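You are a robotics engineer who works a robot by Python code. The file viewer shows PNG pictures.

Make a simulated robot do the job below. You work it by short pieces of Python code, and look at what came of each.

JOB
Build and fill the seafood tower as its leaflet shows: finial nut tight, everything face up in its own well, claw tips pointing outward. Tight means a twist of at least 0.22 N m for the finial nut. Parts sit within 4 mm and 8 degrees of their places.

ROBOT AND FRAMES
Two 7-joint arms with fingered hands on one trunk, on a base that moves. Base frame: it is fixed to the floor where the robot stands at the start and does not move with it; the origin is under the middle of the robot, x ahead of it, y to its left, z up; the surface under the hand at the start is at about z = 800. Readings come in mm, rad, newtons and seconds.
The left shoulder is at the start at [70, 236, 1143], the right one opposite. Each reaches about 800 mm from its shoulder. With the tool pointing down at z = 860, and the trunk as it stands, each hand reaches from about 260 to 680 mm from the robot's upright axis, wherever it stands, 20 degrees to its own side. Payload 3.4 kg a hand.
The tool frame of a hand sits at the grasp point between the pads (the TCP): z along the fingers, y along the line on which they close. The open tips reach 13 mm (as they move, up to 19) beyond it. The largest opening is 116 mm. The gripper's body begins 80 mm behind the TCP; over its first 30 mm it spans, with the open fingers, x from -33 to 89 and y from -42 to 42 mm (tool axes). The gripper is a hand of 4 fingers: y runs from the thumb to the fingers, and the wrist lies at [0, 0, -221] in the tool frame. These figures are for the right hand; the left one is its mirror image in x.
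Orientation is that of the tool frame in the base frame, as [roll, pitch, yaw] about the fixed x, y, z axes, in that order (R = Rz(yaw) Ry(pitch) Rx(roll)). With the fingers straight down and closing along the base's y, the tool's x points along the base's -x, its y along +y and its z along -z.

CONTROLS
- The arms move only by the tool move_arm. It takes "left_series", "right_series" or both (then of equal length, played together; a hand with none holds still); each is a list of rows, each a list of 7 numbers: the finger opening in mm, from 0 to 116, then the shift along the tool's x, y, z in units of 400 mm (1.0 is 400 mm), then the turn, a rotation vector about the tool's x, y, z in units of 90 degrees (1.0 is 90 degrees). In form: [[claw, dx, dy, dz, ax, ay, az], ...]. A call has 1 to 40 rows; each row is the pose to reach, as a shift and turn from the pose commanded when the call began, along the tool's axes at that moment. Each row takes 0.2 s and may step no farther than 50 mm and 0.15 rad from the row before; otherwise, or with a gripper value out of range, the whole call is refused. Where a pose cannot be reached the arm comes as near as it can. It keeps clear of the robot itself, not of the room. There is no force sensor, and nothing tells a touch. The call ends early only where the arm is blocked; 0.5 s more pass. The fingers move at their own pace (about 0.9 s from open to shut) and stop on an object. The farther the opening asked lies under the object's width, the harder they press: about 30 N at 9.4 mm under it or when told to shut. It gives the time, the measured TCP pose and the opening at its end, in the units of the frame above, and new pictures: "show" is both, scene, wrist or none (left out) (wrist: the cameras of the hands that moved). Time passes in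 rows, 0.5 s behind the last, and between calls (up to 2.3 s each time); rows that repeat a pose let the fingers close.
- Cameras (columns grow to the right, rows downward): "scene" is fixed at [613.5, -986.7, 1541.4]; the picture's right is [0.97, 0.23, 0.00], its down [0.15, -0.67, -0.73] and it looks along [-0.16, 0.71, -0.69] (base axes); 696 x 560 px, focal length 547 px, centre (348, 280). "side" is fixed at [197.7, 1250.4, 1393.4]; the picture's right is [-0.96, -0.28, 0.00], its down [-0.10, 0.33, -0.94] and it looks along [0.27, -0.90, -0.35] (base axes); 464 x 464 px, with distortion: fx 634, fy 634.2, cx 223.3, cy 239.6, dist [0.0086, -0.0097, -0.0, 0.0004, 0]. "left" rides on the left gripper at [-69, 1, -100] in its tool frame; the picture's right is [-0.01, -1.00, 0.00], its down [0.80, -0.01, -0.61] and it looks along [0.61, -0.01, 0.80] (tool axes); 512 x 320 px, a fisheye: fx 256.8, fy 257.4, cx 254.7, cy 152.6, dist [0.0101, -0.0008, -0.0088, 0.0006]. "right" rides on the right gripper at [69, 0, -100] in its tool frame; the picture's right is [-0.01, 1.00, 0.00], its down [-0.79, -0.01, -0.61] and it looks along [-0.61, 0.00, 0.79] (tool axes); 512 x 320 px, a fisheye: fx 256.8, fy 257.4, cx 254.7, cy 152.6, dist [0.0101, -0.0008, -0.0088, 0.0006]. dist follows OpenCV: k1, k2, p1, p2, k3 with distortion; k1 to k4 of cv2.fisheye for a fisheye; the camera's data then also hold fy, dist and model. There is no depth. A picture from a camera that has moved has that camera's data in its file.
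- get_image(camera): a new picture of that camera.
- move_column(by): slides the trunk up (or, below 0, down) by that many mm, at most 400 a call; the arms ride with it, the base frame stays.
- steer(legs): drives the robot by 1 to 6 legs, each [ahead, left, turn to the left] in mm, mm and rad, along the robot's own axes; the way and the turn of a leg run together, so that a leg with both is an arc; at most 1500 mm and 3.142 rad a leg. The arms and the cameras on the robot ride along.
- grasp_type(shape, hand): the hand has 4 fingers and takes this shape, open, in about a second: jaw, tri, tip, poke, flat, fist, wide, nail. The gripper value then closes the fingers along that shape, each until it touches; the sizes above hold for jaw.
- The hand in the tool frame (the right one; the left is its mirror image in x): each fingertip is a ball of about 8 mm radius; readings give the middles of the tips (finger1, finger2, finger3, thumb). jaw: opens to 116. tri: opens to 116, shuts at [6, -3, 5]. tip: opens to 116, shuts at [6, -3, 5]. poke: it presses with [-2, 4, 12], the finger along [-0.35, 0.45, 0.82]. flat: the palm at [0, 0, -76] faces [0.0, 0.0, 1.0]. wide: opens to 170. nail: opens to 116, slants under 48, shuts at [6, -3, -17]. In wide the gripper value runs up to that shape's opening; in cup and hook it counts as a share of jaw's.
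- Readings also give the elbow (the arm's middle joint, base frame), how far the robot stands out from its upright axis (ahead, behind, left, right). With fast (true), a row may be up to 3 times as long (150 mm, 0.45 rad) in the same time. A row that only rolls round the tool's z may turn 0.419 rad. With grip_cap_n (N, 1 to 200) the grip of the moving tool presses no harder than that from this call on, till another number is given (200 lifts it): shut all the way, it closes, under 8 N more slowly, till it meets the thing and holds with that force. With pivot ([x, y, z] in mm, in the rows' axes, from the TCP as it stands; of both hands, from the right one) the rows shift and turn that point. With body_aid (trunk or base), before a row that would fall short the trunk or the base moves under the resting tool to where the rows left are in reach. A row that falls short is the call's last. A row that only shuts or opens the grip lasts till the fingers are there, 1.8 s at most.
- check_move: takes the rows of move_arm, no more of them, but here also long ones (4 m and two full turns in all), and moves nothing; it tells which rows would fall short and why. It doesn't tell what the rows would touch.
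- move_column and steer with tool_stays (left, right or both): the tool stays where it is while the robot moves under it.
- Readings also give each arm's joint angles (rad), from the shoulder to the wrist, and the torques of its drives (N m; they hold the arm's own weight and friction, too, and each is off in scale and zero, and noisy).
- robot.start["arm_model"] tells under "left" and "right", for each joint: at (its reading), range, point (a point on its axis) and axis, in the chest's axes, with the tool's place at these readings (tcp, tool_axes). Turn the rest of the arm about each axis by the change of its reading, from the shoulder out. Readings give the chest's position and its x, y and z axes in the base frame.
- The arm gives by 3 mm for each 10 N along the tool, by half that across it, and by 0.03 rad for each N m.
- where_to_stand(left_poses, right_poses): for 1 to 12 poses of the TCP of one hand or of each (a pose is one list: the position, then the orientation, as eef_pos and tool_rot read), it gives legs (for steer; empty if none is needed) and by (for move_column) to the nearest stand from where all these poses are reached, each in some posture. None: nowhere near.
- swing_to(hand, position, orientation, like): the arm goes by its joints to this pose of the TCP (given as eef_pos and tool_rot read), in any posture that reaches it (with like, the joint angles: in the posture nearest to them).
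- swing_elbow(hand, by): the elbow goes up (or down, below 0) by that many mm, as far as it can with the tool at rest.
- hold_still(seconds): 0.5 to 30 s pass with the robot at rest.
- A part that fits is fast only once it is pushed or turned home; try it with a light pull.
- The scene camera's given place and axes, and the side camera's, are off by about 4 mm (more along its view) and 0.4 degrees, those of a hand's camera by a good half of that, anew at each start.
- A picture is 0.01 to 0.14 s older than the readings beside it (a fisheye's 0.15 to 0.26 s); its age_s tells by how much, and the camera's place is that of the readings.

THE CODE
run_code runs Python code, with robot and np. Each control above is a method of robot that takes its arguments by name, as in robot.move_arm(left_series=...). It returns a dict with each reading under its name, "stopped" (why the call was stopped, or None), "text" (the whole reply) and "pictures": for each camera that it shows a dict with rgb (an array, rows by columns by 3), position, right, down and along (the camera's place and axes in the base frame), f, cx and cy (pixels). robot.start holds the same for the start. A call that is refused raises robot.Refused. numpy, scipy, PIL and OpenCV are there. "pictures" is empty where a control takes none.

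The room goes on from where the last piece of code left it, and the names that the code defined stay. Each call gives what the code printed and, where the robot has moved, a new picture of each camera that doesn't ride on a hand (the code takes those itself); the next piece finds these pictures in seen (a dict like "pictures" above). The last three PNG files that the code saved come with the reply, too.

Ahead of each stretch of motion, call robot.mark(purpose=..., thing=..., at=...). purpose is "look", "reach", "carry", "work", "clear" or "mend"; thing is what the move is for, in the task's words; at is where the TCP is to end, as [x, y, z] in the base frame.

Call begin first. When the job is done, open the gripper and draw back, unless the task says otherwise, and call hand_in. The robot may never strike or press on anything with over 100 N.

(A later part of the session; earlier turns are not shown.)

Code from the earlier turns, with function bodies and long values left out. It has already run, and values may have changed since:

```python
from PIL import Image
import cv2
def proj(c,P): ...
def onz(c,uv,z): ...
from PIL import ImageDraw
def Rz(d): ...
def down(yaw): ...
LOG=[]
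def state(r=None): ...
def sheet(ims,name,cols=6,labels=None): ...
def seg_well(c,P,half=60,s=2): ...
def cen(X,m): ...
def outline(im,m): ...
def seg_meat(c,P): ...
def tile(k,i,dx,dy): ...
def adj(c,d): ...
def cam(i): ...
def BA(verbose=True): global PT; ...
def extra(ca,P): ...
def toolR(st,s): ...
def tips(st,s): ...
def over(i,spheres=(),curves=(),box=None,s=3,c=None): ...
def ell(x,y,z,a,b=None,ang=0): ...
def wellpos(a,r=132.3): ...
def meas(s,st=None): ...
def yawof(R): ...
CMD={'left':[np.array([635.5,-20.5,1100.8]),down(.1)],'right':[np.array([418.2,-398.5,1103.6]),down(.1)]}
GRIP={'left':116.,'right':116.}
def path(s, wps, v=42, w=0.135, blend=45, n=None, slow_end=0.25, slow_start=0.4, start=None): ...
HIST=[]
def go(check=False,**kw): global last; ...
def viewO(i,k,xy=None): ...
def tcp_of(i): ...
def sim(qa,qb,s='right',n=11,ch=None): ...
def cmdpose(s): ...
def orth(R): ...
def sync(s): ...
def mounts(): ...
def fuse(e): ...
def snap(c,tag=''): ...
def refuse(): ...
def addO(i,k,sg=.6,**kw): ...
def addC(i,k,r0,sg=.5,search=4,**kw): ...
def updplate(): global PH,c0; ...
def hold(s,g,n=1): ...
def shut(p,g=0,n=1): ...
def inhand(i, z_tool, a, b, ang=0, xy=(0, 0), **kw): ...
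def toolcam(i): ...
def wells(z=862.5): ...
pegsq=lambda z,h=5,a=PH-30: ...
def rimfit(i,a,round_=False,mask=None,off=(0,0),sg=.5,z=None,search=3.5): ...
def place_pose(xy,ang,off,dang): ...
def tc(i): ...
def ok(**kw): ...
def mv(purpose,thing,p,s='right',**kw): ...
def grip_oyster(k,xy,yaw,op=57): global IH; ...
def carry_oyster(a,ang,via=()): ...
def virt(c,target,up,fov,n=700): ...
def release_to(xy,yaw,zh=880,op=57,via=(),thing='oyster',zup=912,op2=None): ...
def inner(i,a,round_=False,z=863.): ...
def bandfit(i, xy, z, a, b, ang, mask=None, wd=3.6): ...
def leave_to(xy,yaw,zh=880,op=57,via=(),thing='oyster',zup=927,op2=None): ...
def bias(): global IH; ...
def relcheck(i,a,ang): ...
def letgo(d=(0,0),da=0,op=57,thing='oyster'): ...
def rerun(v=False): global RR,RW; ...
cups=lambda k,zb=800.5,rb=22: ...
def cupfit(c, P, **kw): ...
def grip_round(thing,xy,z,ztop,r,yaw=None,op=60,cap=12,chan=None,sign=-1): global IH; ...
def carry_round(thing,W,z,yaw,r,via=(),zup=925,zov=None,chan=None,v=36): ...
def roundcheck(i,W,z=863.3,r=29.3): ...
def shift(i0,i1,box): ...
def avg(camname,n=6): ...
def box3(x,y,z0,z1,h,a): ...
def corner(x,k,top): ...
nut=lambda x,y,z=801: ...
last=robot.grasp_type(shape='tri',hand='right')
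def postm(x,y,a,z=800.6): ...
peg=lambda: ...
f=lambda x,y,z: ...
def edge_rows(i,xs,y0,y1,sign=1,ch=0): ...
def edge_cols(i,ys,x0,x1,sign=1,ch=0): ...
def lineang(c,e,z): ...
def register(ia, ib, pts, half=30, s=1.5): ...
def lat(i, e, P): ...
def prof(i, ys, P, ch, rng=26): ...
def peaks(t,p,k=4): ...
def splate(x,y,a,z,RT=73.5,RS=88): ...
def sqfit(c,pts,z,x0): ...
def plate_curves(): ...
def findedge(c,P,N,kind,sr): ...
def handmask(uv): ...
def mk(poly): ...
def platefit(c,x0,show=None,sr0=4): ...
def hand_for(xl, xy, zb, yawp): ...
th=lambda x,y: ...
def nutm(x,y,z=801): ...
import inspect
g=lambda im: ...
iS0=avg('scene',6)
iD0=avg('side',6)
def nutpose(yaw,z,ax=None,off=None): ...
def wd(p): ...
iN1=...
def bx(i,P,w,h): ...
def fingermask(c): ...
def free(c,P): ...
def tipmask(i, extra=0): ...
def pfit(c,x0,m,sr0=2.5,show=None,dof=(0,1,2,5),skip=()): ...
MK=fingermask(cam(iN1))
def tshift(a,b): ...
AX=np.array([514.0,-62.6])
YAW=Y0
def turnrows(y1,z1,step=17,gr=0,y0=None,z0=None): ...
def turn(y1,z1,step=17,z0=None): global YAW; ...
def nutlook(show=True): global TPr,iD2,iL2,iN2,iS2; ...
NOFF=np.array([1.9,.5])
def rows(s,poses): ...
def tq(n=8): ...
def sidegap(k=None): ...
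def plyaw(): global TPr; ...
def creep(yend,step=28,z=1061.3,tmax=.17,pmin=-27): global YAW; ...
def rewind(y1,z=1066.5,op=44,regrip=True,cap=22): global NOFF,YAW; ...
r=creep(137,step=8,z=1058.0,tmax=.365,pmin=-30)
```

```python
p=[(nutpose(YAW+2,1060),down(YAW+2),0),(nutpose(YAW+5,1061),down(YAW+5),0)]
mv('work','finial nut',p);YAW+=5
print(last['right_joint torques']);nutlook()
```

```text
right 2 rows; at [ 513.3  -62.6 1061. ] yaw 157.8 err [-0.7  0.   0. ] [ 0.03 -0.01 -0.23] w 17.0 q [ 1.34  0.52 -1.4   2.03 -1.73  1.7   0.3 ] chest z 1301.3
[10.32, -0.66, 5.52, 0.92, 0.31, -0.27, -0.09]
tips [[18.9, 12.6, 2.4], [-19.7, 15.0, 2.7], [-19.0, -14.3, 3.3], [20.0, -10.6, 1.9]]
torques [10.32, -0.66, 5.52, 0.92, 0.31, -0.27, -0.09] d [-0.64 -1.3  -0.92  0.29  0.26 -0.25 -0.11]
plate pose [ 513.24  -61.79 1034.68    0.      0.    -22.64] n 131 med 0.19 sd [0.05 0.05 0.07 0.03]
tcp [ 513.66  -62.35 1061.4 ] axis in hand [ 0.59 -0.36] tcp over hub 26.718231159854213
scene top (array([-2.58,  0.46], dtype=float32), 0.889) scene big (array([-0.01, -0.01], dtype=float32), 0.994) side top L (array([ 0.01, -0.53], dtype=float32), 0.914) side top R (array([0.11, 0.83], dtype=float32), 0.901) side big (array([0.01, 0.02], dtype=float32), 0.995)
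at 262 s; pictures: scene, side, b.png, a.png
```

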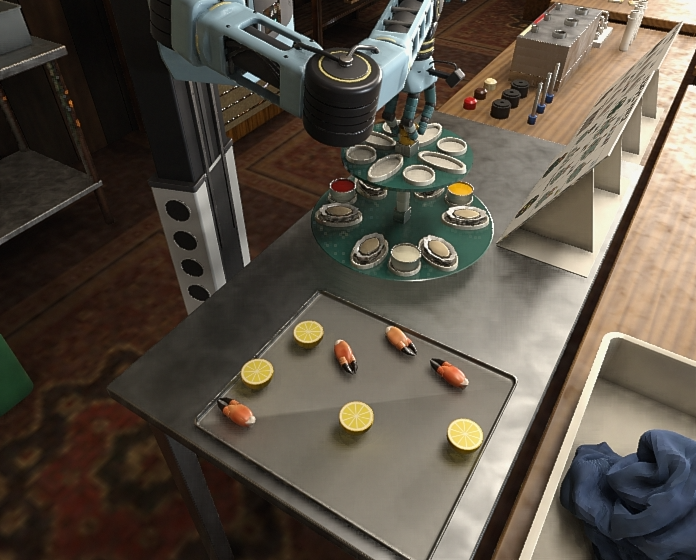

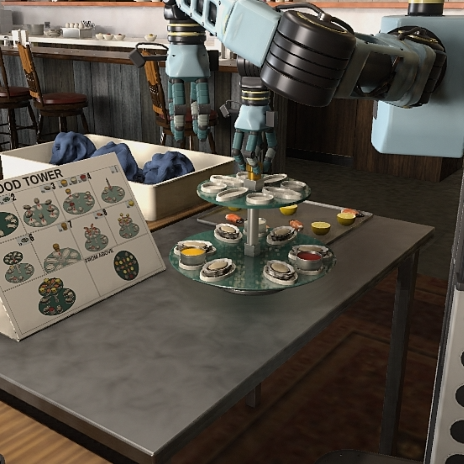

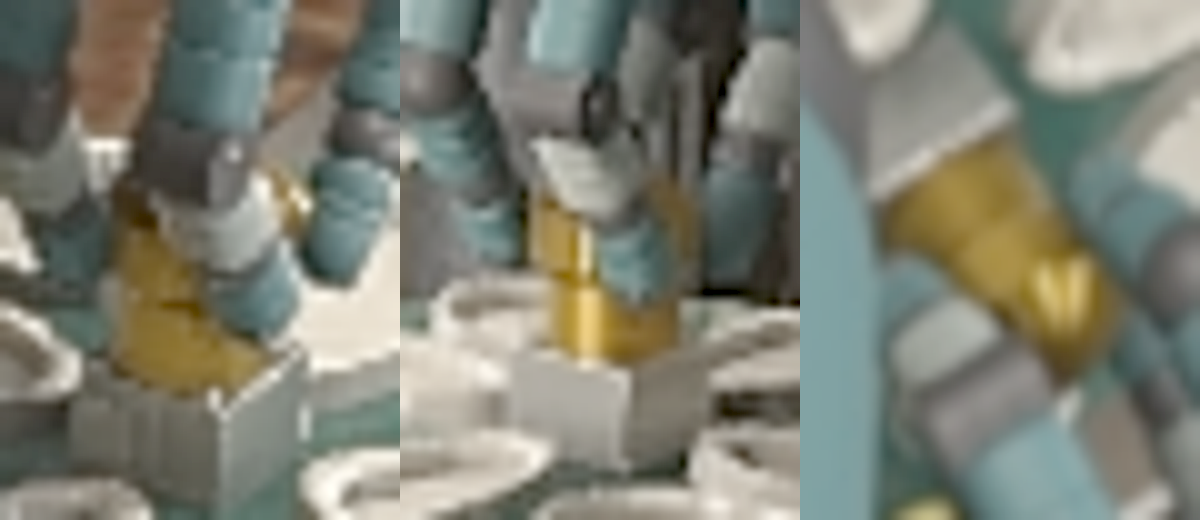

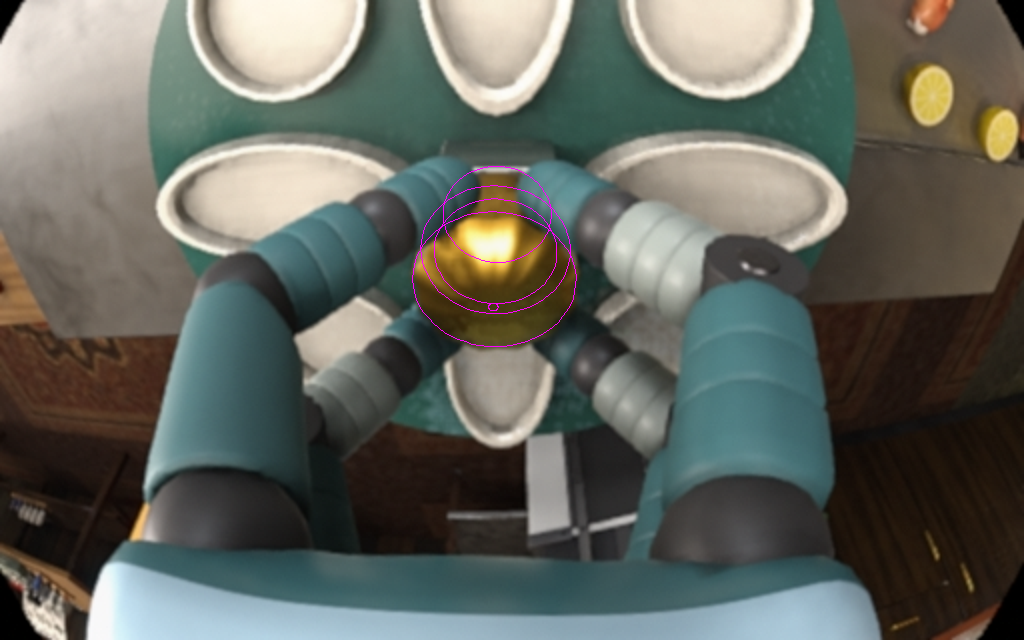

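```python
kk=[k for k in range(iN1,len(LOG)) if LOG[k]['cam']=='right']
print([(k,round(yawof(LOG[k]['tcp'][1]))) for k in kk])
k=135 if LOG[135]['cam']=='right' else kk[5]
x=pfit(cam(k),[*AX,1034,0,0,-21.5],MK,sr0=3.5)
def wc(x,r,a):return x[:2]+r*np.array([np.cos(np.radians(x[5]+a)),np.sin(np.radians(x[5]+a))])
cur=[]
for q in range(4):
    w_=wc(x,88,45+90*q);cur+=[ell(*w_,x[2]-14.5,24.5),ell(*w_,x[2]-21,24.5)]
    w_=wc(x,73.5,90*q);cur+=[ell(*w_,x[2]-14.5,44.5,18,x[5]+90*q),ell(*w_,x[2]-21,44.5,18,x[5]+90*q)]
sheet([over(k,box=(70,0,440,110),s=4),over(k,curves=cur,box=(70,0,440,110),s=4)],'a.png',cols=1)
iS=avg('scene',6)
CL={'C1':(338,-560,160),'C2':(473,-415,-58),'C3':(560,-358,-40),'C4':(652,-408,148)}
cur=[ell(x_,y_,813,36,14,a_) for x_,y_,a_ in CL.values()]
Image.fromarray(over(iS,curves=cur,box=(200,300,500,460),s=5)).save('b.png')
```

```text
[(103, -38), (107, -38), (111, -38), (112, -38), (116, -148), (120, 100), (124, 12), (128, -30), (132, -30), (134, 180), (138, 60), (142, 10), (147, 152), (152, 124), (153, 96), (154, 68), (155, 40), (156, 12), (157, 12), (162, -60), (163, -92), (164, -124), (165, -156), (166, 172), (167, 140), (168, 108), (169, 76), (170, 44), (171, 12), (172, 12), (177, -57), (178, -86), (179, -115), (180, -144), (181, -173), (182, -173), (187, 167), (188, 147), (189, 127), (190, 107), (191, 87), (192, 67), (193, 47), (194, 27), (195, 12), (196, 12), (201, -175), (202, 177), (203, 169), (204, 161), (205, 161), (209, 153), (210, 153), (214, 158)]
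plate pose [ 514.69  -61.52 1033.9     0.      0.    -20.81] n 131 med 0.44 sd [0.08 0.07 0.11 0.05]
at 262 s; pictures: a.png, b.png
```

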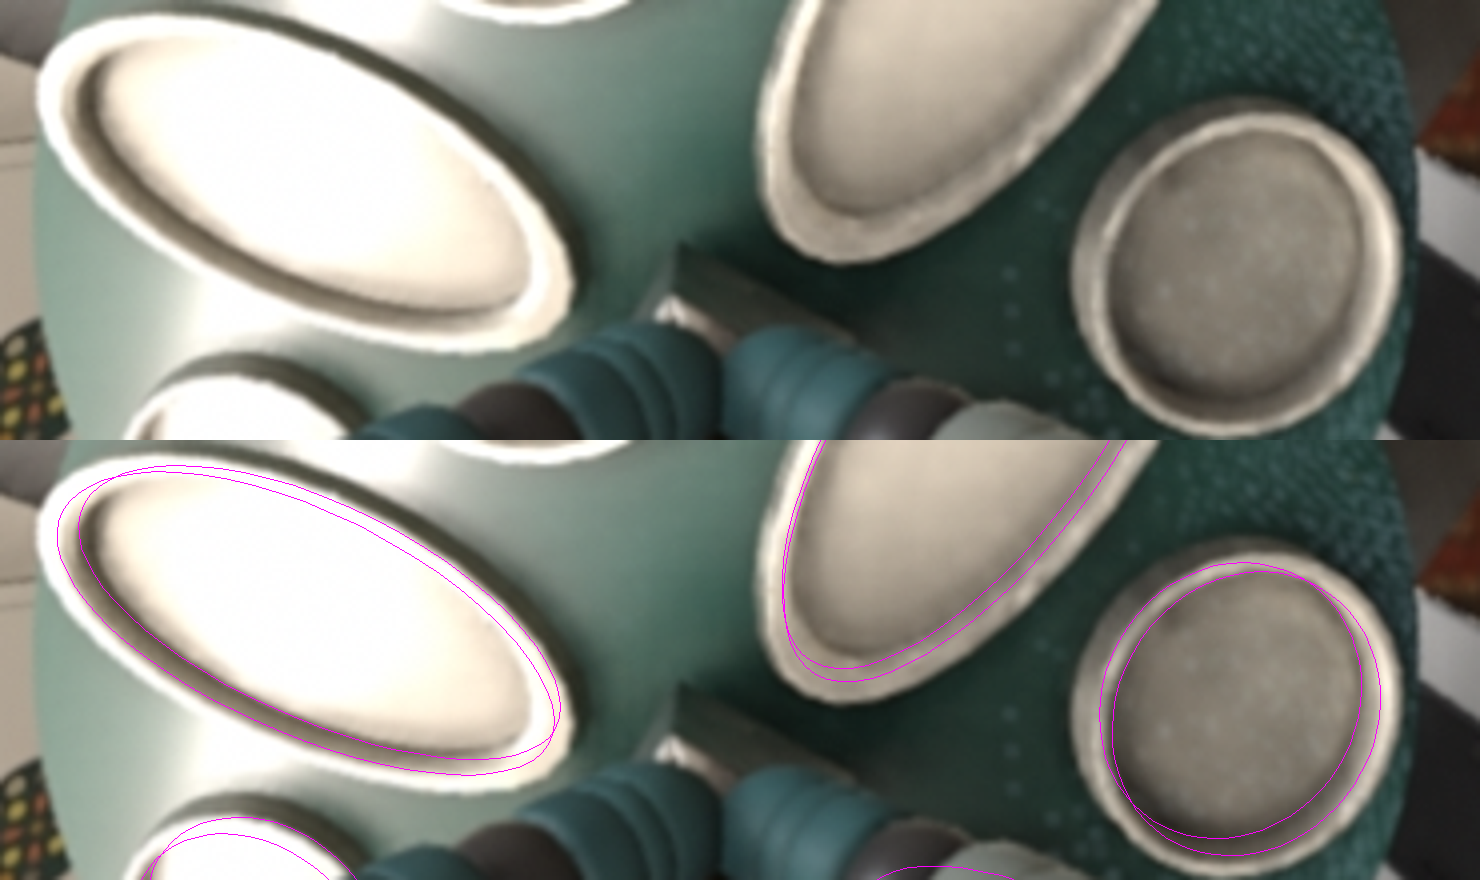

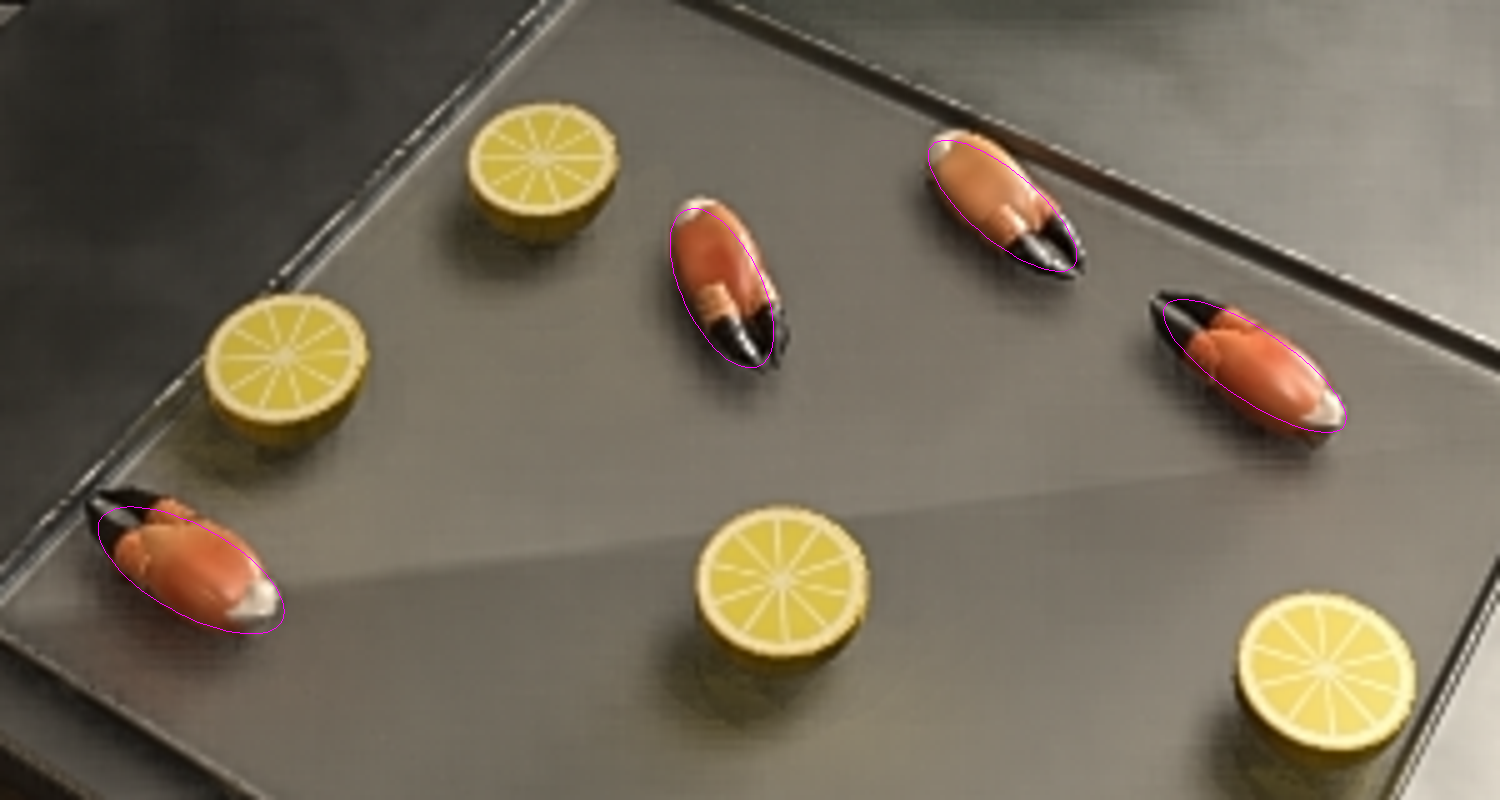

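```python
c=cam(iS)
ZP={'C1':((92,495),(272,612)),'C2':((772,368),(695,203)),'C3':((1080,272),(938,138)),'C4':((1155,295),(1340,418))}
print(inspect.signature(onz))
CL={}
for n,(t_,b_) in ZP.items():
    T_=onz(c,(np.array(t_)+.5)/5-.5+[200,300],813);B_=onz(c,(np.array(b_)+.5)/5-.5+[200,300],813.5)
    T_=np.ravel(T_);B_=np.ravel(B_);d=T_-B_
    CL[n]=np.array([*(T_+B_)[:2]/2,np.degrees(np.arctan2(d[1],d[0]))%360]);print(n,CL[n],np.linalg.norm(d))
P0=CMD['right'][0];x_,y_,a_=CL['C4']
p=[(P0+[0,0,1],down(YAW),46)];GRIP_=GRIP['right'];GRIP['right']=46
p+=path('right',[((*P0[:2],1118),None,46),((590,-250,1095),None,50),((x_,y_,935),down(a_),50),((x_,y_,872),None,50)],start=[p[0][0],p[0][1]],blend=40,slow_start=.3)
GRIP['right']=GRIP_
print(np.array([np.r_[x[0],yawof(x[1])] for x in p]));print(ok(right=p))
pg=path('right',[((x_,y_,822),None,50)],start=[p[-1][0],p[-1][1]]);print(ok(right=p+pg))
```

```text
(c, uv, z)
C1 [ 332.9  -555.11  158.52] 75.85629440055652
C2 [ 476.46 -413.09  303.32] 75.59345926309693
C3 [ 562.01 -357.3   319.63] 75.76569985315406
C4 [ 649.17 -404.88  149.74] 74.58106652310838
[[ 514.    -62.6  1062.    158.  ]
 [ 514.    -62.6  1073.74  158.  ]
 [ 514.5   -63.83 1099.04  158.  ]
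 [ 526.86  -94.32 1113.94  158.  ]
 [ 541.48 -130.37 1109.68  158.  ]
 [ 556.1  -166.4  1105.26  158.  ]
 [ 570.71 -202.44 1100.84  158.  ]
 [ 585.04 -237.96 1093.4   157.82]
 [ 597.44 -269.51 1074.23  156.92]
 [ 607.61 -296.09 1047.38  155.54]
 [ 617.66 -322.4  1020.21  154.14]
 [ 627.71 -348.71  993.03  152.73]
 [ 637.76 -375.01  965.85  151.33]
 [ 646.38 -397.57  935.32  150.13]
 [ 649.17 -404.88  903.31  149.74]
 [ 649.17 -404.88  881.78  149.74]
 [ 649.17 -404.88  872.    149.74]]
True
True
at 262 s; pictures: scene, side
```

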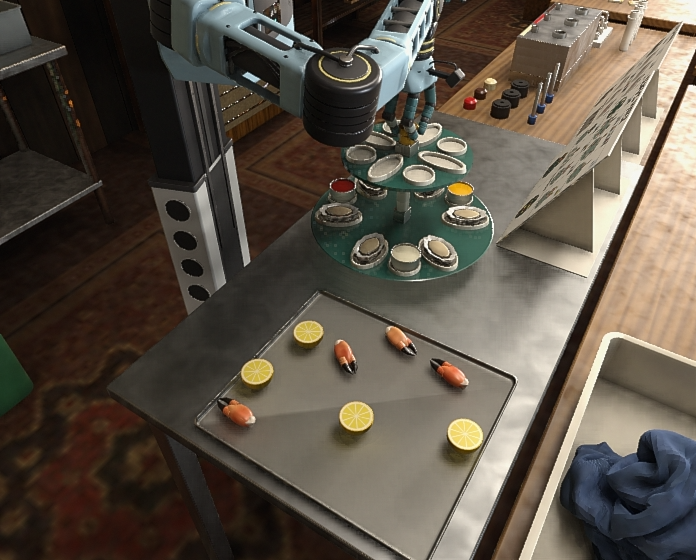

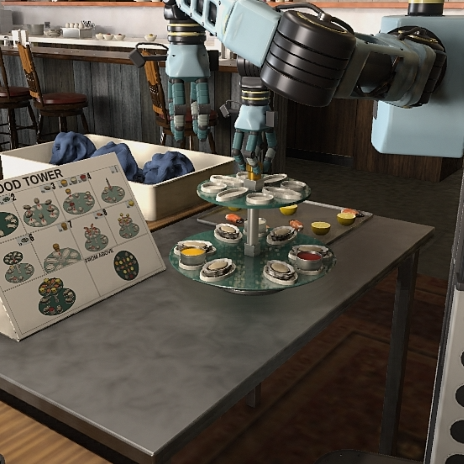

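```python
mv('clear','finial nut',p[:1])
mv('reach','crab claw',p[1:])
iC=avg('right',3);iS=avg('scene',4);iD=avg('side',4);tshift((iS0,iD0),(iS,iD))
Image.fromarray(over(iC,curves=[ell(x_,y_,813,38,15,a_)],s=2.4)).save('a.png')
```

```text
right 1 rows; at [ 513.3  -62.1 1063.2] yaw 157.9 err [-0.7  0.5  1.2] [ 0.07  0.09 -0.12] w 46.0 q [ 1.34  0.52 -1.4   2.03 -1.73  1.7   0.3 ] chest z 1301.4
right 16 rows; at [ 651.8 -403.8  870.2] yaw 150.0 err [ 2.63  1.08 -1.8 ] [-0.06 -0.17  0.3 ] w 48.9 q [ 1.02  0.94 -1.4   1.2  -1.78  1.2  -0.77] chest z 1300.4
scene top (array([-2.45,  0.63], dtype=float32), 0.894) scene big (array([-0.06,  0.33], dtype=float32), 0.245) side top L (array([-0.4 , -0.54], dtype=float32), 0.91) side top R (array([-0.17,  0.5 ], dtype=float32), 0.92) side big (array([0.  , 0.01], dtype=float32), 0.984)
at 269 s; pictures: scene, side, a.png
```

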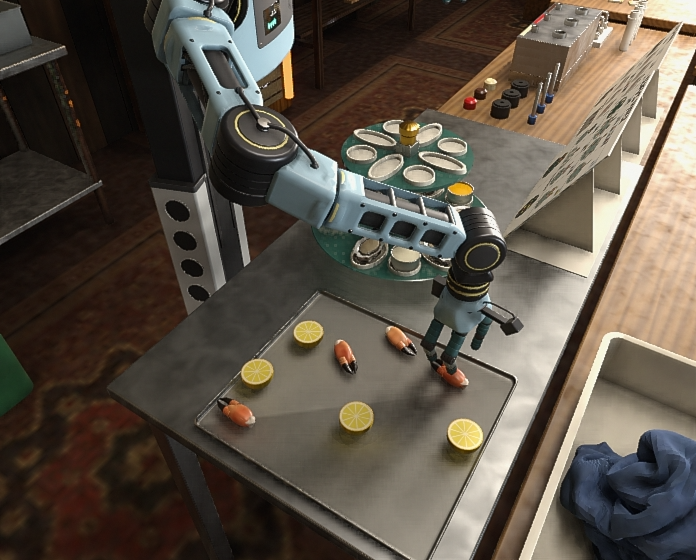

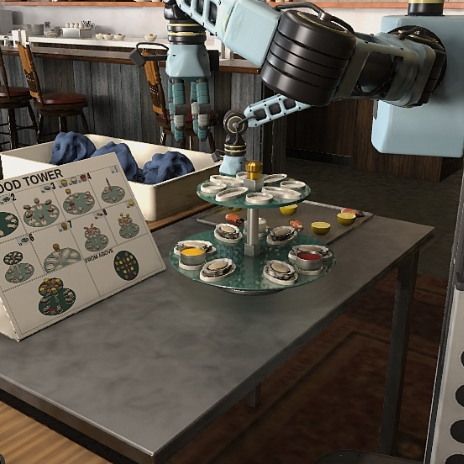

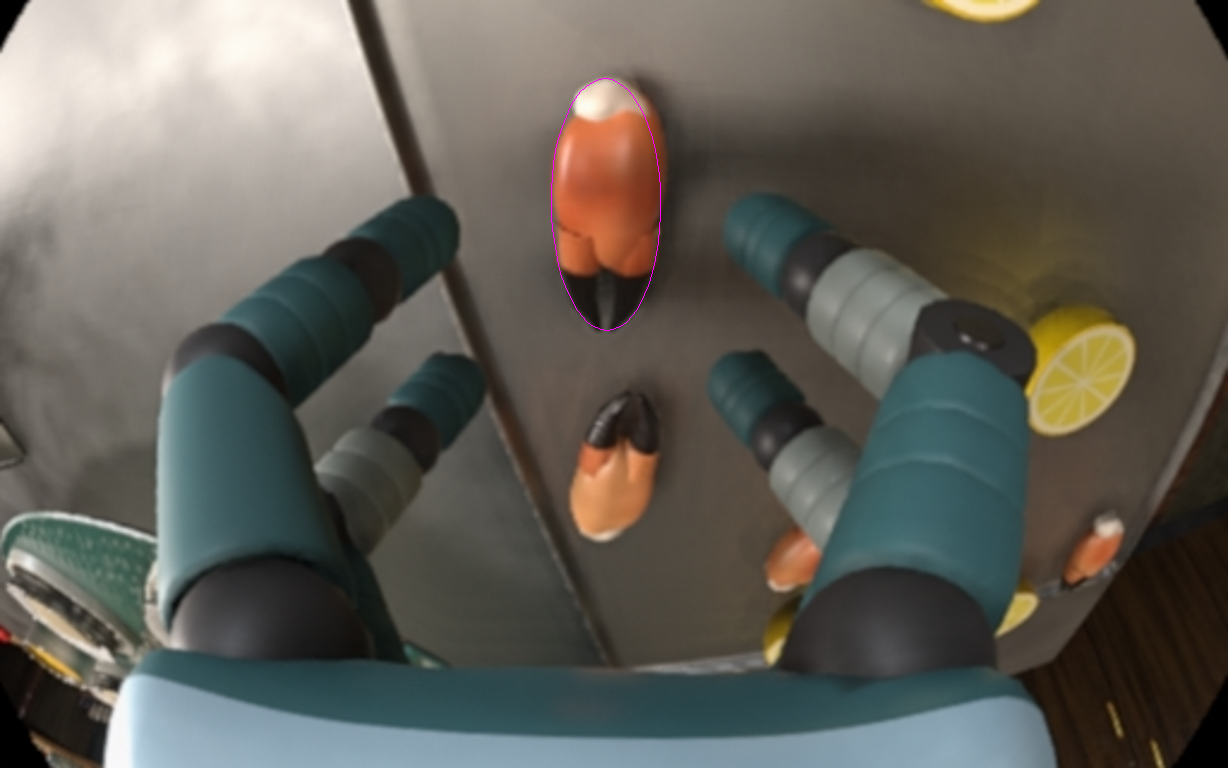

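```python
def ortho(c,xy,ang,z,L=52,W=28,s=8):
    u=np.arange(-L,L+.01,1/s);v=np.arange(W,-W-.01,-1/s);U,V=np.meshgrid(u,v)
    P=np.stack([U,V,0*U],-1).reshape(-1,3)@Rz(ang).T+[xy[0],xy[1],z];uv=proj(c,P).astype(np.float32)
    return cv2.remap(c['rgb'],uv[:,0].reshape(U.shape),uv[:,1].reshape(U.shape),cv2.INTER_CUBIC)
def grid(im,L=52,W=28,s=8,step=10,extra=()):
    I=Image.fromarray(im);d=ImageDraw.Draw(I)
    for u in range(-50,51,step):
        for v in range(-W//step*step,W+1,step):
            x,y=(u+L)*s,(W-v)*s;d.line([x-3,y,x+3,y],fill=(0,255,255));d.line([x,y-3,x,y+3],fill=(0,255,255))
    d.line([0,W*s,2*L*s,W*s],fill=(0,255,255));d.line([L*s,0,L*s,2*W*s],fill=(0,255,255))
    for cu in extra:d.line([((p[0]+L)*s,(W-p[1])*s) for p in cu],fill=(255,0,255))
    return np.array(I)
ims=[grid(g(ortho(cam(iC),(x_,y_),a_,812))),grid(g(ortho(cam(iS0),(x_,y_),a_,812))),grid(g(ortho(cam(iC),CL['C3'][:2],CL['C3'][2],812))),grid(g(ortho(cam(iS0),CL['C3'][:2],CL['C3'][2],812)))]
sheet(ims,'a.png',cols=2)
B=bx(iD0,(*CL['C4'][:2],812),22,12);B2=bx(iD0,(*CL['C2'][:2],812),22,12)
cur=[ell(*CL[n][:2],z,38,15,CL[n][2]) for n in CL for z in (803,)]+[np.array([[*CL[n][:2],803],[*CL[n][:2],823]]) for n in CL]
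sheet([over(iD0,box=B,s=14,curves=cur),over(iD0,box=B2,s=14,curves=cur)],'b.png',cols=2)
```

```text
at 269 s; pictures: a.png, b.png
```

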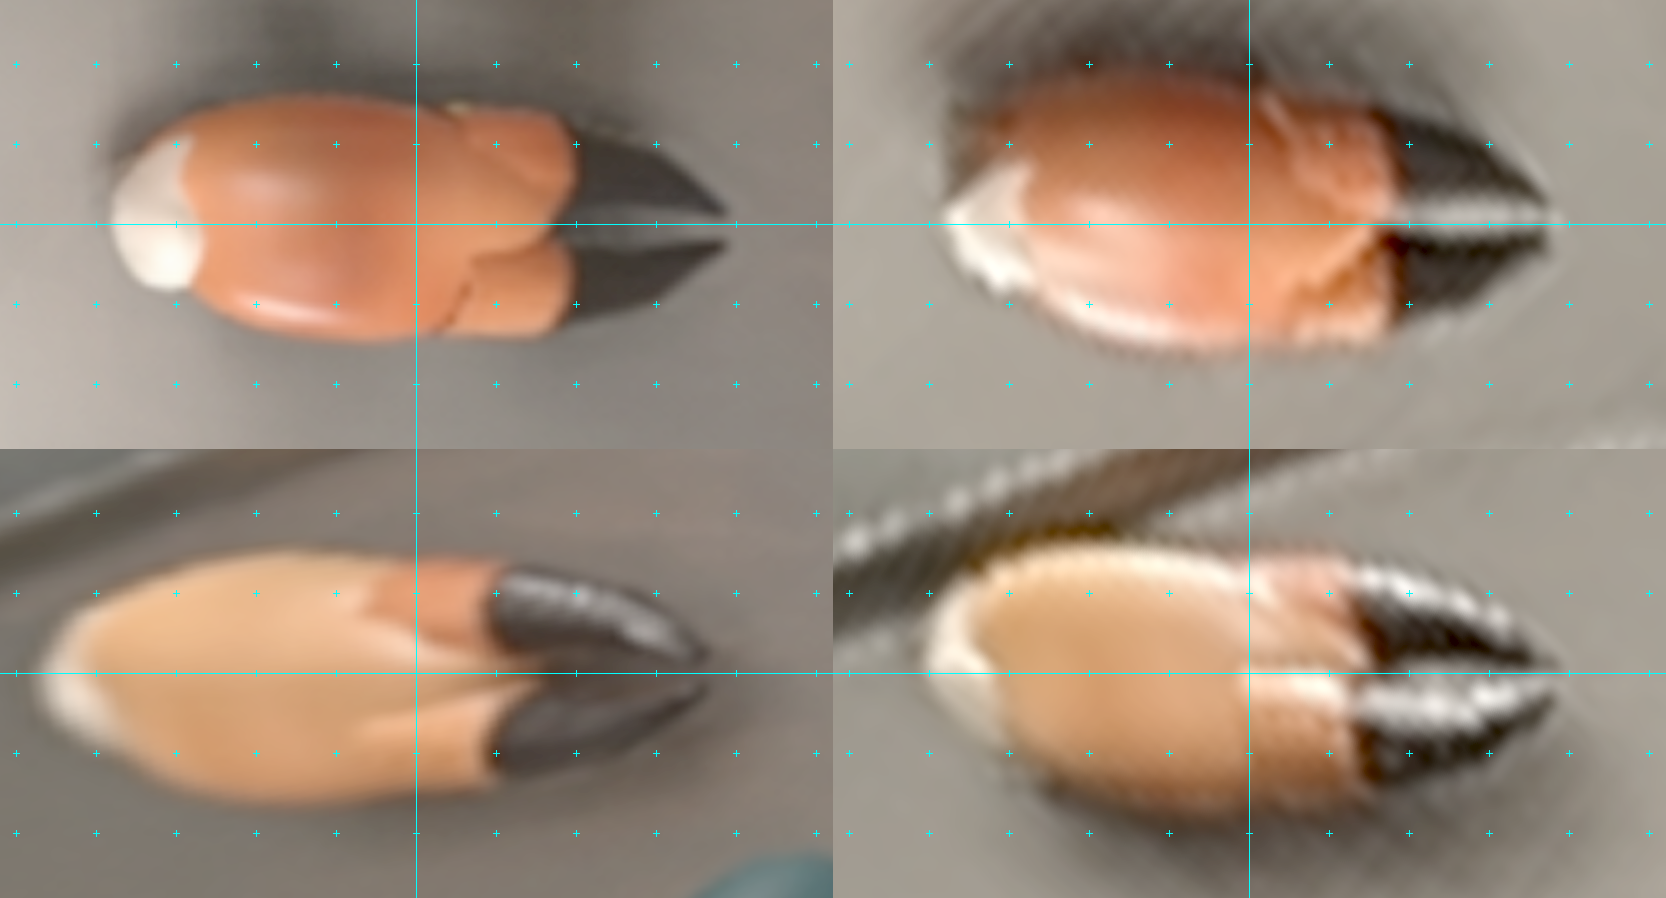

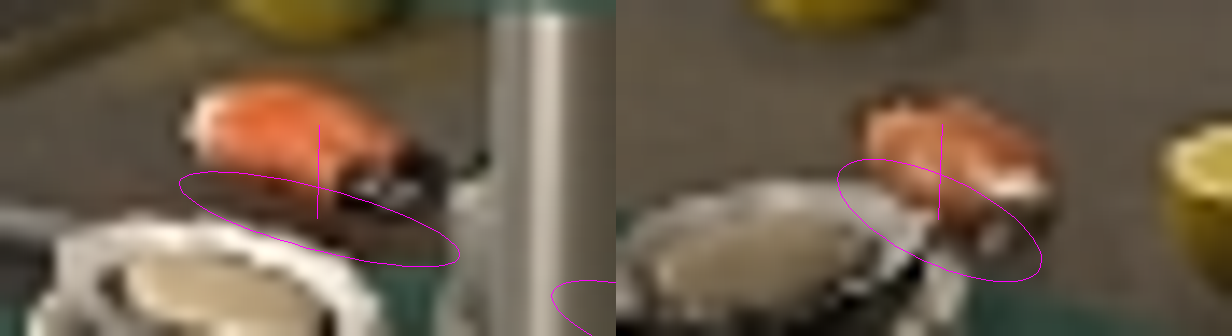

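```python
print(tc(iC),CMD['right'][0])
def uv2(xy,a,u,v):return np.array(xy)+Rz(a)[:2,:2]@[u,v]
def claw_grip(xy,yaw,z=822.3,op=48,cap=10):
    global iG
    p=path('right',[((*xy,z+24),down(yaw),op),((*xy,z),None,op)],v=26,blend=6)
    mv('reach','crab claw',shut(p),grip_cap_n=cap)
    iG=avg('right',2);print(last['right_fingertips'],tc(iG))
    zt_=tc(iG)[2]-814
    sheet([over(iG,s=1.63),grid(g(ortho(toolcam(iG),(0,0),0,-zt_)))],'a.png',cols=1)
    return zt_
xy=uv2((x_,y_),a_,-3.3,.5)-(tc(iC)-CMD['right'][0])[:2]*.4
ZT=claw_grip(xy,149)
```

```text
[ 651.68 -404.03  870.16] [ 649.17 -404.88  872.  ]
right 5 rows; at [ 651.  -407.8  820.2] yaw 149.0 err [ 0.24 -0.49 -2.1 ] [ 0.03 -0.02  0.  ] w 22.0 q [ 0.95  0.83 -1.41  1.01 -1.77  1.1  -0.83] chest z 1300.4
[[18.8, 19.1, 4.2], [-19.3, 18.1, 4.7], [-19.8, -18.2, 3.8], [18.9, -17.2, 3.1]] [ 650.97 -407.77  820.48]
at 271 s; pictures: scene, side, a.png
```

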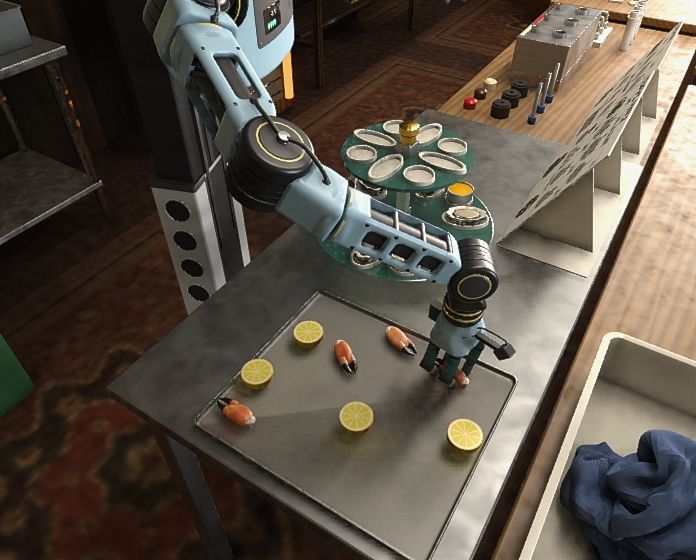

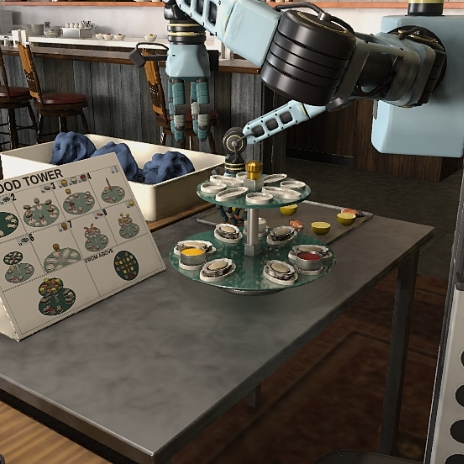

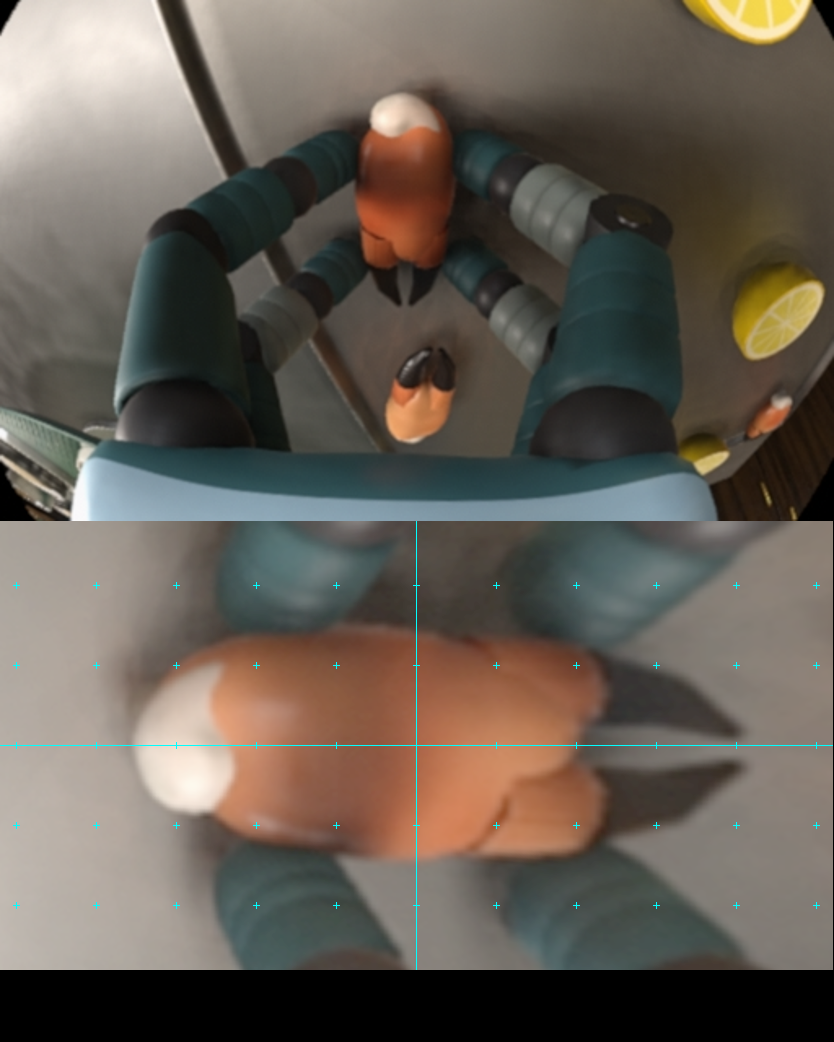

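```python
TPc=np.array([513.9,-62.6,1034.2,0,0,-22.4])
def oval(k,x=None):
    x=TPc if x is None else x;return wc(x,73.5,90*k),(x[5]+90*k)%360
def roundw(k,x=None):
    x=TPc if x is None else x;return wc(x,88,45+90*k)
def claw_carry(k,off,dang,flip,via,zh=1045,ztr=1100):
    # off: claw centre in the hand, dang: its tips' direction in the hand (flip: tips toward the camera)
    global iH
    W,A=oval(k);yaw=(A-dang-(180 if flip else 0))%360;xy=W-Rz(yaw)[:2,:2]@np.array(off);p0=CMD['right'][0]
    p=path('right',[((p0[0],p0[1],885),None,0)]+list(via)+[((*xy,ztr),down(yaw),0),((*xy,zh),None,0)],slow_start=.22,slow_end=.15,blend=38,v=40,w=.125)
    print(wd(p).min(),len(p))
    mv('carry','crab claw',p)
    iH=avg('right',2);print(last['right_fingertips'],tc(iH))
    return claw_view(k)
def claw_view(k):
    c=toolcam(iH);P,R=LOG[iH]['tcp'];yaw=yawof(R)
    o=(TPc[:2]-P[:2])@Rz(yaw)[:2,:2]
    x=pfit(c,[*o,TPc[2]-P[2],0,0,TPc[5]-yaw],MK,sr0=3.5,show='b.png')
    W,A=oval(k,x);print('well in hand',W,(A+90)%180-90,'rim below tcp %.1f'%(-x[2]+14.5))
    sheet([grid(g(ortho(c,(0,0),0,-ZT)))],'a.png',cols=1)
    return W,(A+90)%180-90,-x[2]+14.5
res=claw_carry(1,(3.0,0),-.7,False,[((620,-260,1075),down(115),0),((590,-160,1102),down(97),0)])
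```

```text
393.0 19
right 19 rows; at [ 540.9    2.2 1044.8] yaw 68.4 err [ 0.1  -0.37 -0.2 ] [-0.16 -0.1   0.09] w 21.6 q [ 1.37  0.28 -1.47  1.75 -1.76  1.65  1.84] chest z 1298.4
[[18.8, 19.1, 4.2], [-19.3, 18.1, 4.7], [-19.8, -18.2, 3.8], [18.9, -17.2, 3.1]] [ 540.95    1.89 1044.56]
plate pose [-71.66   0.28  -9.74   0.     0.   -91.49] n 109 med 0.53 sd [0.06 0.09 0.11 0.04]
well in hand [ 1.82 -1.64] -1.491399158958643 rim below tcp 24.2
at 277 s; pictures: scene, side, b.png, a.png
```

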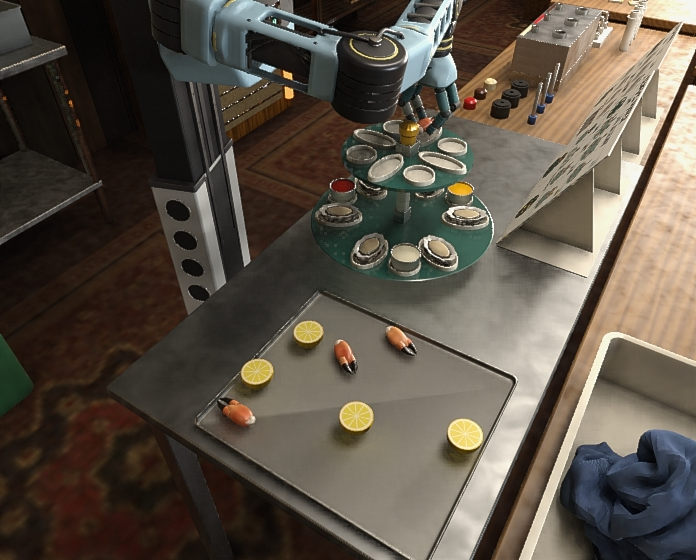

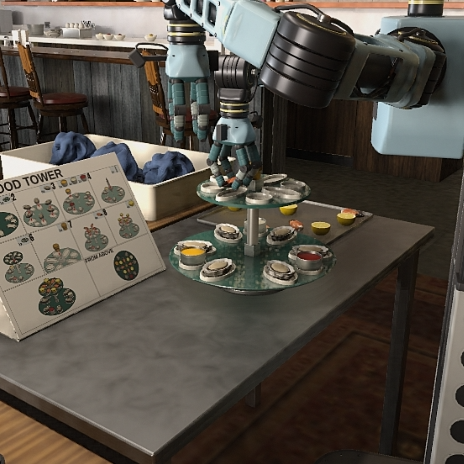

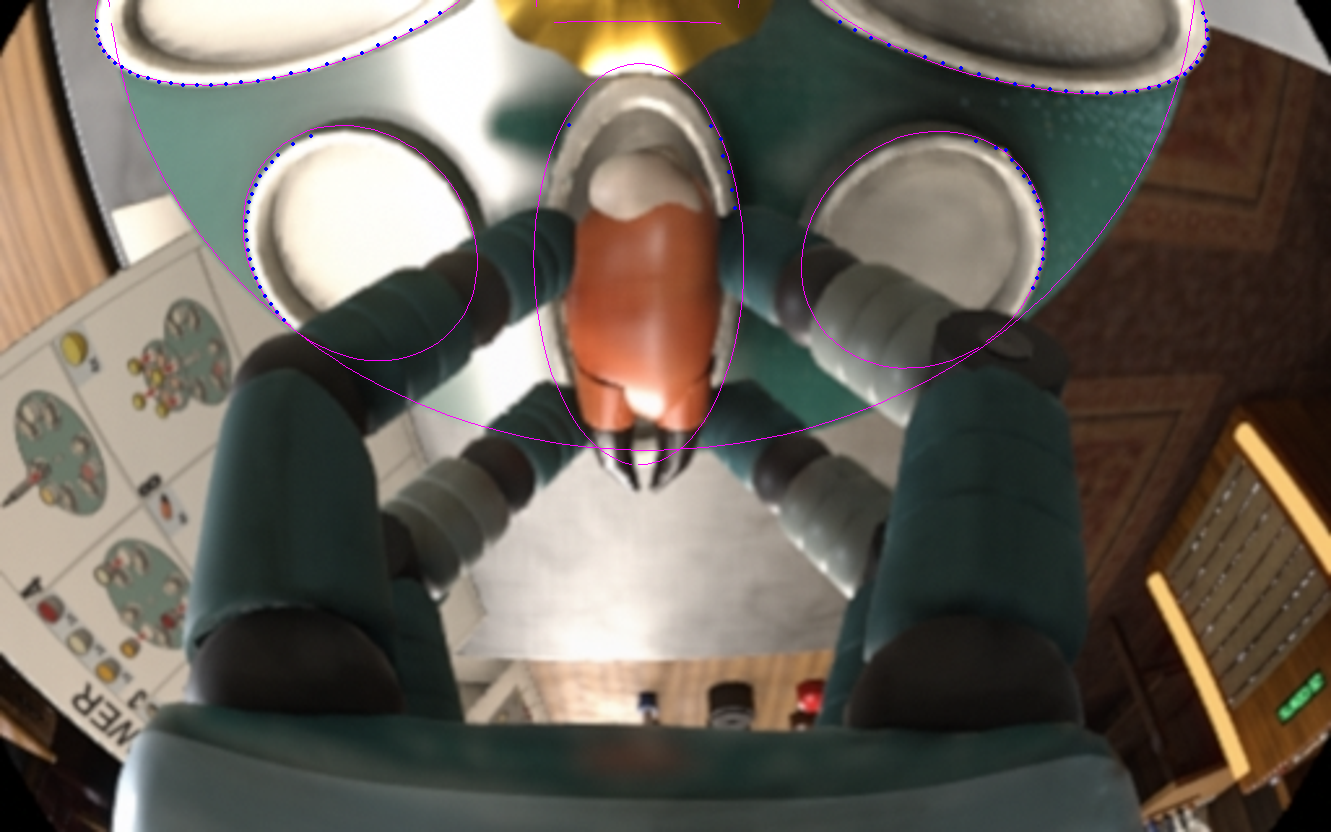

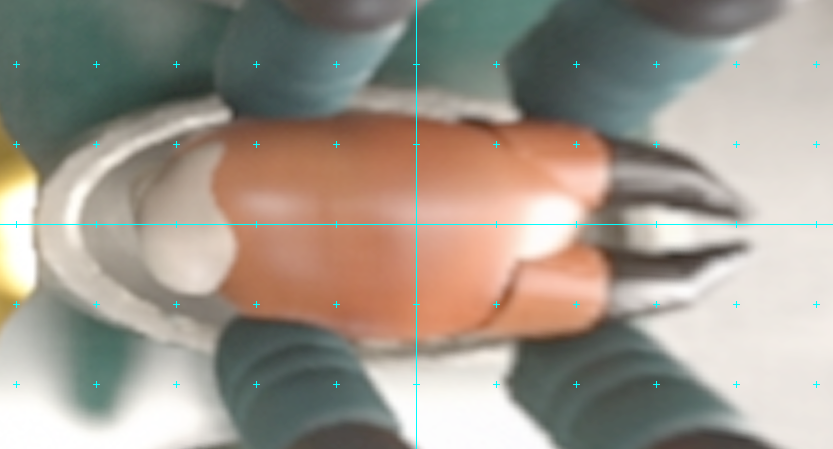

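```python
def claw_down(k,res,off,dang,gain=.8,rim=12.8):
    global iH
    W,A,h=res;P,R=CMD['right'];yaw=yawof(R)
    d=Rz(yaw)[:2,:2]@(np.array(W)-off)*gain;R2=Rz((A-dang)*gain)@R;z=P[2]-(h-rim)
    p=[(np.r_[P[:2]+d*.8,P[2]-(h-rim)*.45],R2,0),(np.r_[P[:2]+d,z+2],R2,0),(np.r_[P[:2]+d,z],R2,0)]
    mv('carry','crab claw',p)
    iH=avg('right',2);print(last['right_fingertips'],tc(iH))
    return claw_view(k)
res=claw_down(1,res,(3.4,-.2),-.7)
```

```text
right 3 rows; at [ 541.5    1.4 1032.5] yaw 67.6 err [ 0.1   0.43 -1.06] [-0.02  0.11 -0.08] w 21.6 q [ 1.35  0.28 -1.49  1.75 -1.77  1.63  1.84] chest z 1298.5
[[18.8, 19.1, 4.2], [-18.5, 18.3, 3.5], [-19.8, -18.2, 3.8], [18.9, -17.2, 3.1]] [ 541.15    0.77 1033.14]
plate pose [-69.11   0.06  -1.68   0.     0.   -90.72] n 107 med 0.5 sd [0.05 0.08 0.12 0.03]
well in hand [ 4.38 -0.86] -0.7189033402286782 rim below tcp 16.2
at 277 s; pictures: scene, side, b.png, a.png
```

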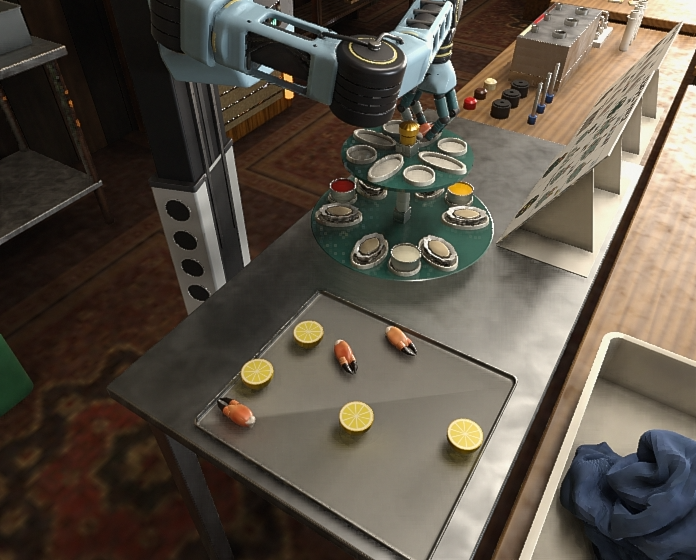

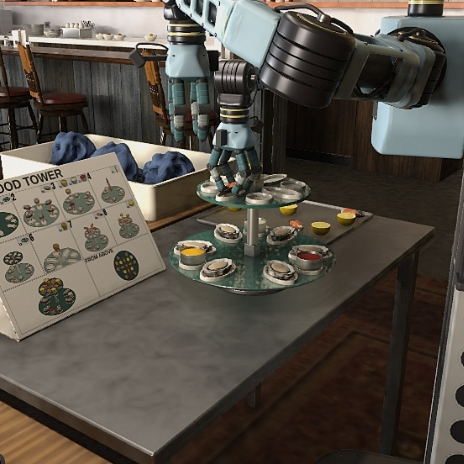

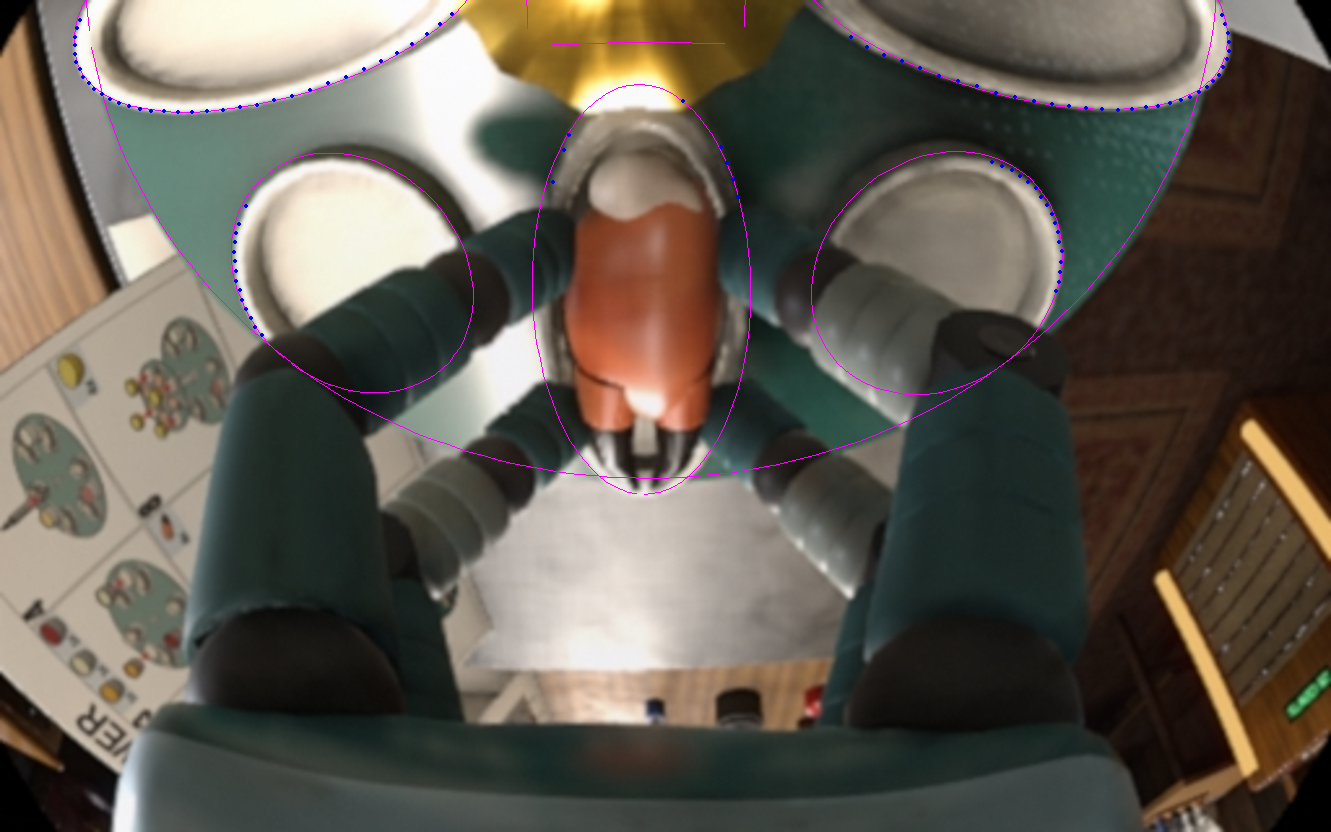

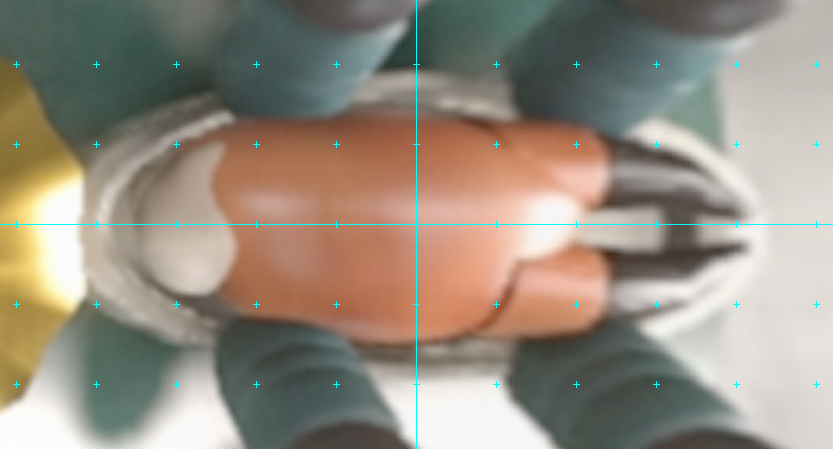

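```python
iS_=avg('scene',4);iD_=avg('side',4)
print('scene near half',shift(iS,iS_,(345,150,470,192)),'side right',shift(iD,iD_,(262,175,312,207)),'side left',shift(iD,iD_,(195,185,215,205)),'side nut',shift(iD,iD_,(246,158,264,190)),'post',shift(iD,iD_,(243,207,262,250)))
c=toolcam(iH)
for ii in (iH-1,iH):
    if LOG[ii]['cam']=='right':
        x=pfit(toolcam(ii),[-70,0,1034.2-tc(ii)[2],0,0,-91],MK,sr0=3,dof=(0,1,2,3,4,5))
print([ (np.round(h[1][2],1),h[3]['right_joint torques']) for h in HIST[-2:]])
B=(190,150,320,215)
sheet([over(iD,box=B,s=8),over(iD_,box=B,s=8)],'a.png',cols=1)
```

```text
scene near half (array([0.07, 0.14], dtype=float32), 0.61) side right (array([0.13, 0.13], dtype=float32), 0.898) side left (array([-0.17,  0.01], dtype=float32), 0.998) side nut (array([-0.35, -0.81], dtype=float32), 0.268) post (array([-0.05, -0.12], dtype=float32), 0.991)
plate pose [-71.71  -1.56  -9.09  -0.48   1.1  -91.32] n 98 med 0.29 sd [0.06 0.15 0.14 0.16 0.1  0.03]
plate pose [-69.06  -1.75  -1.13  -0.44   0.93 -90.58] n 95 med 0.27 sd [0.07 0.15 0.13 0.18 0.09 0.04]
[(np.float64(1045.0), [11.91, 0.21, 6.54, 1.21, 0.07, 0.1, 0.03]), (np.float64(1033.6), [10.7, -0.36, 6.02, 0.69, -0.08, -0.06, -0.01])]
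at 277 s; pictures: a.png
```

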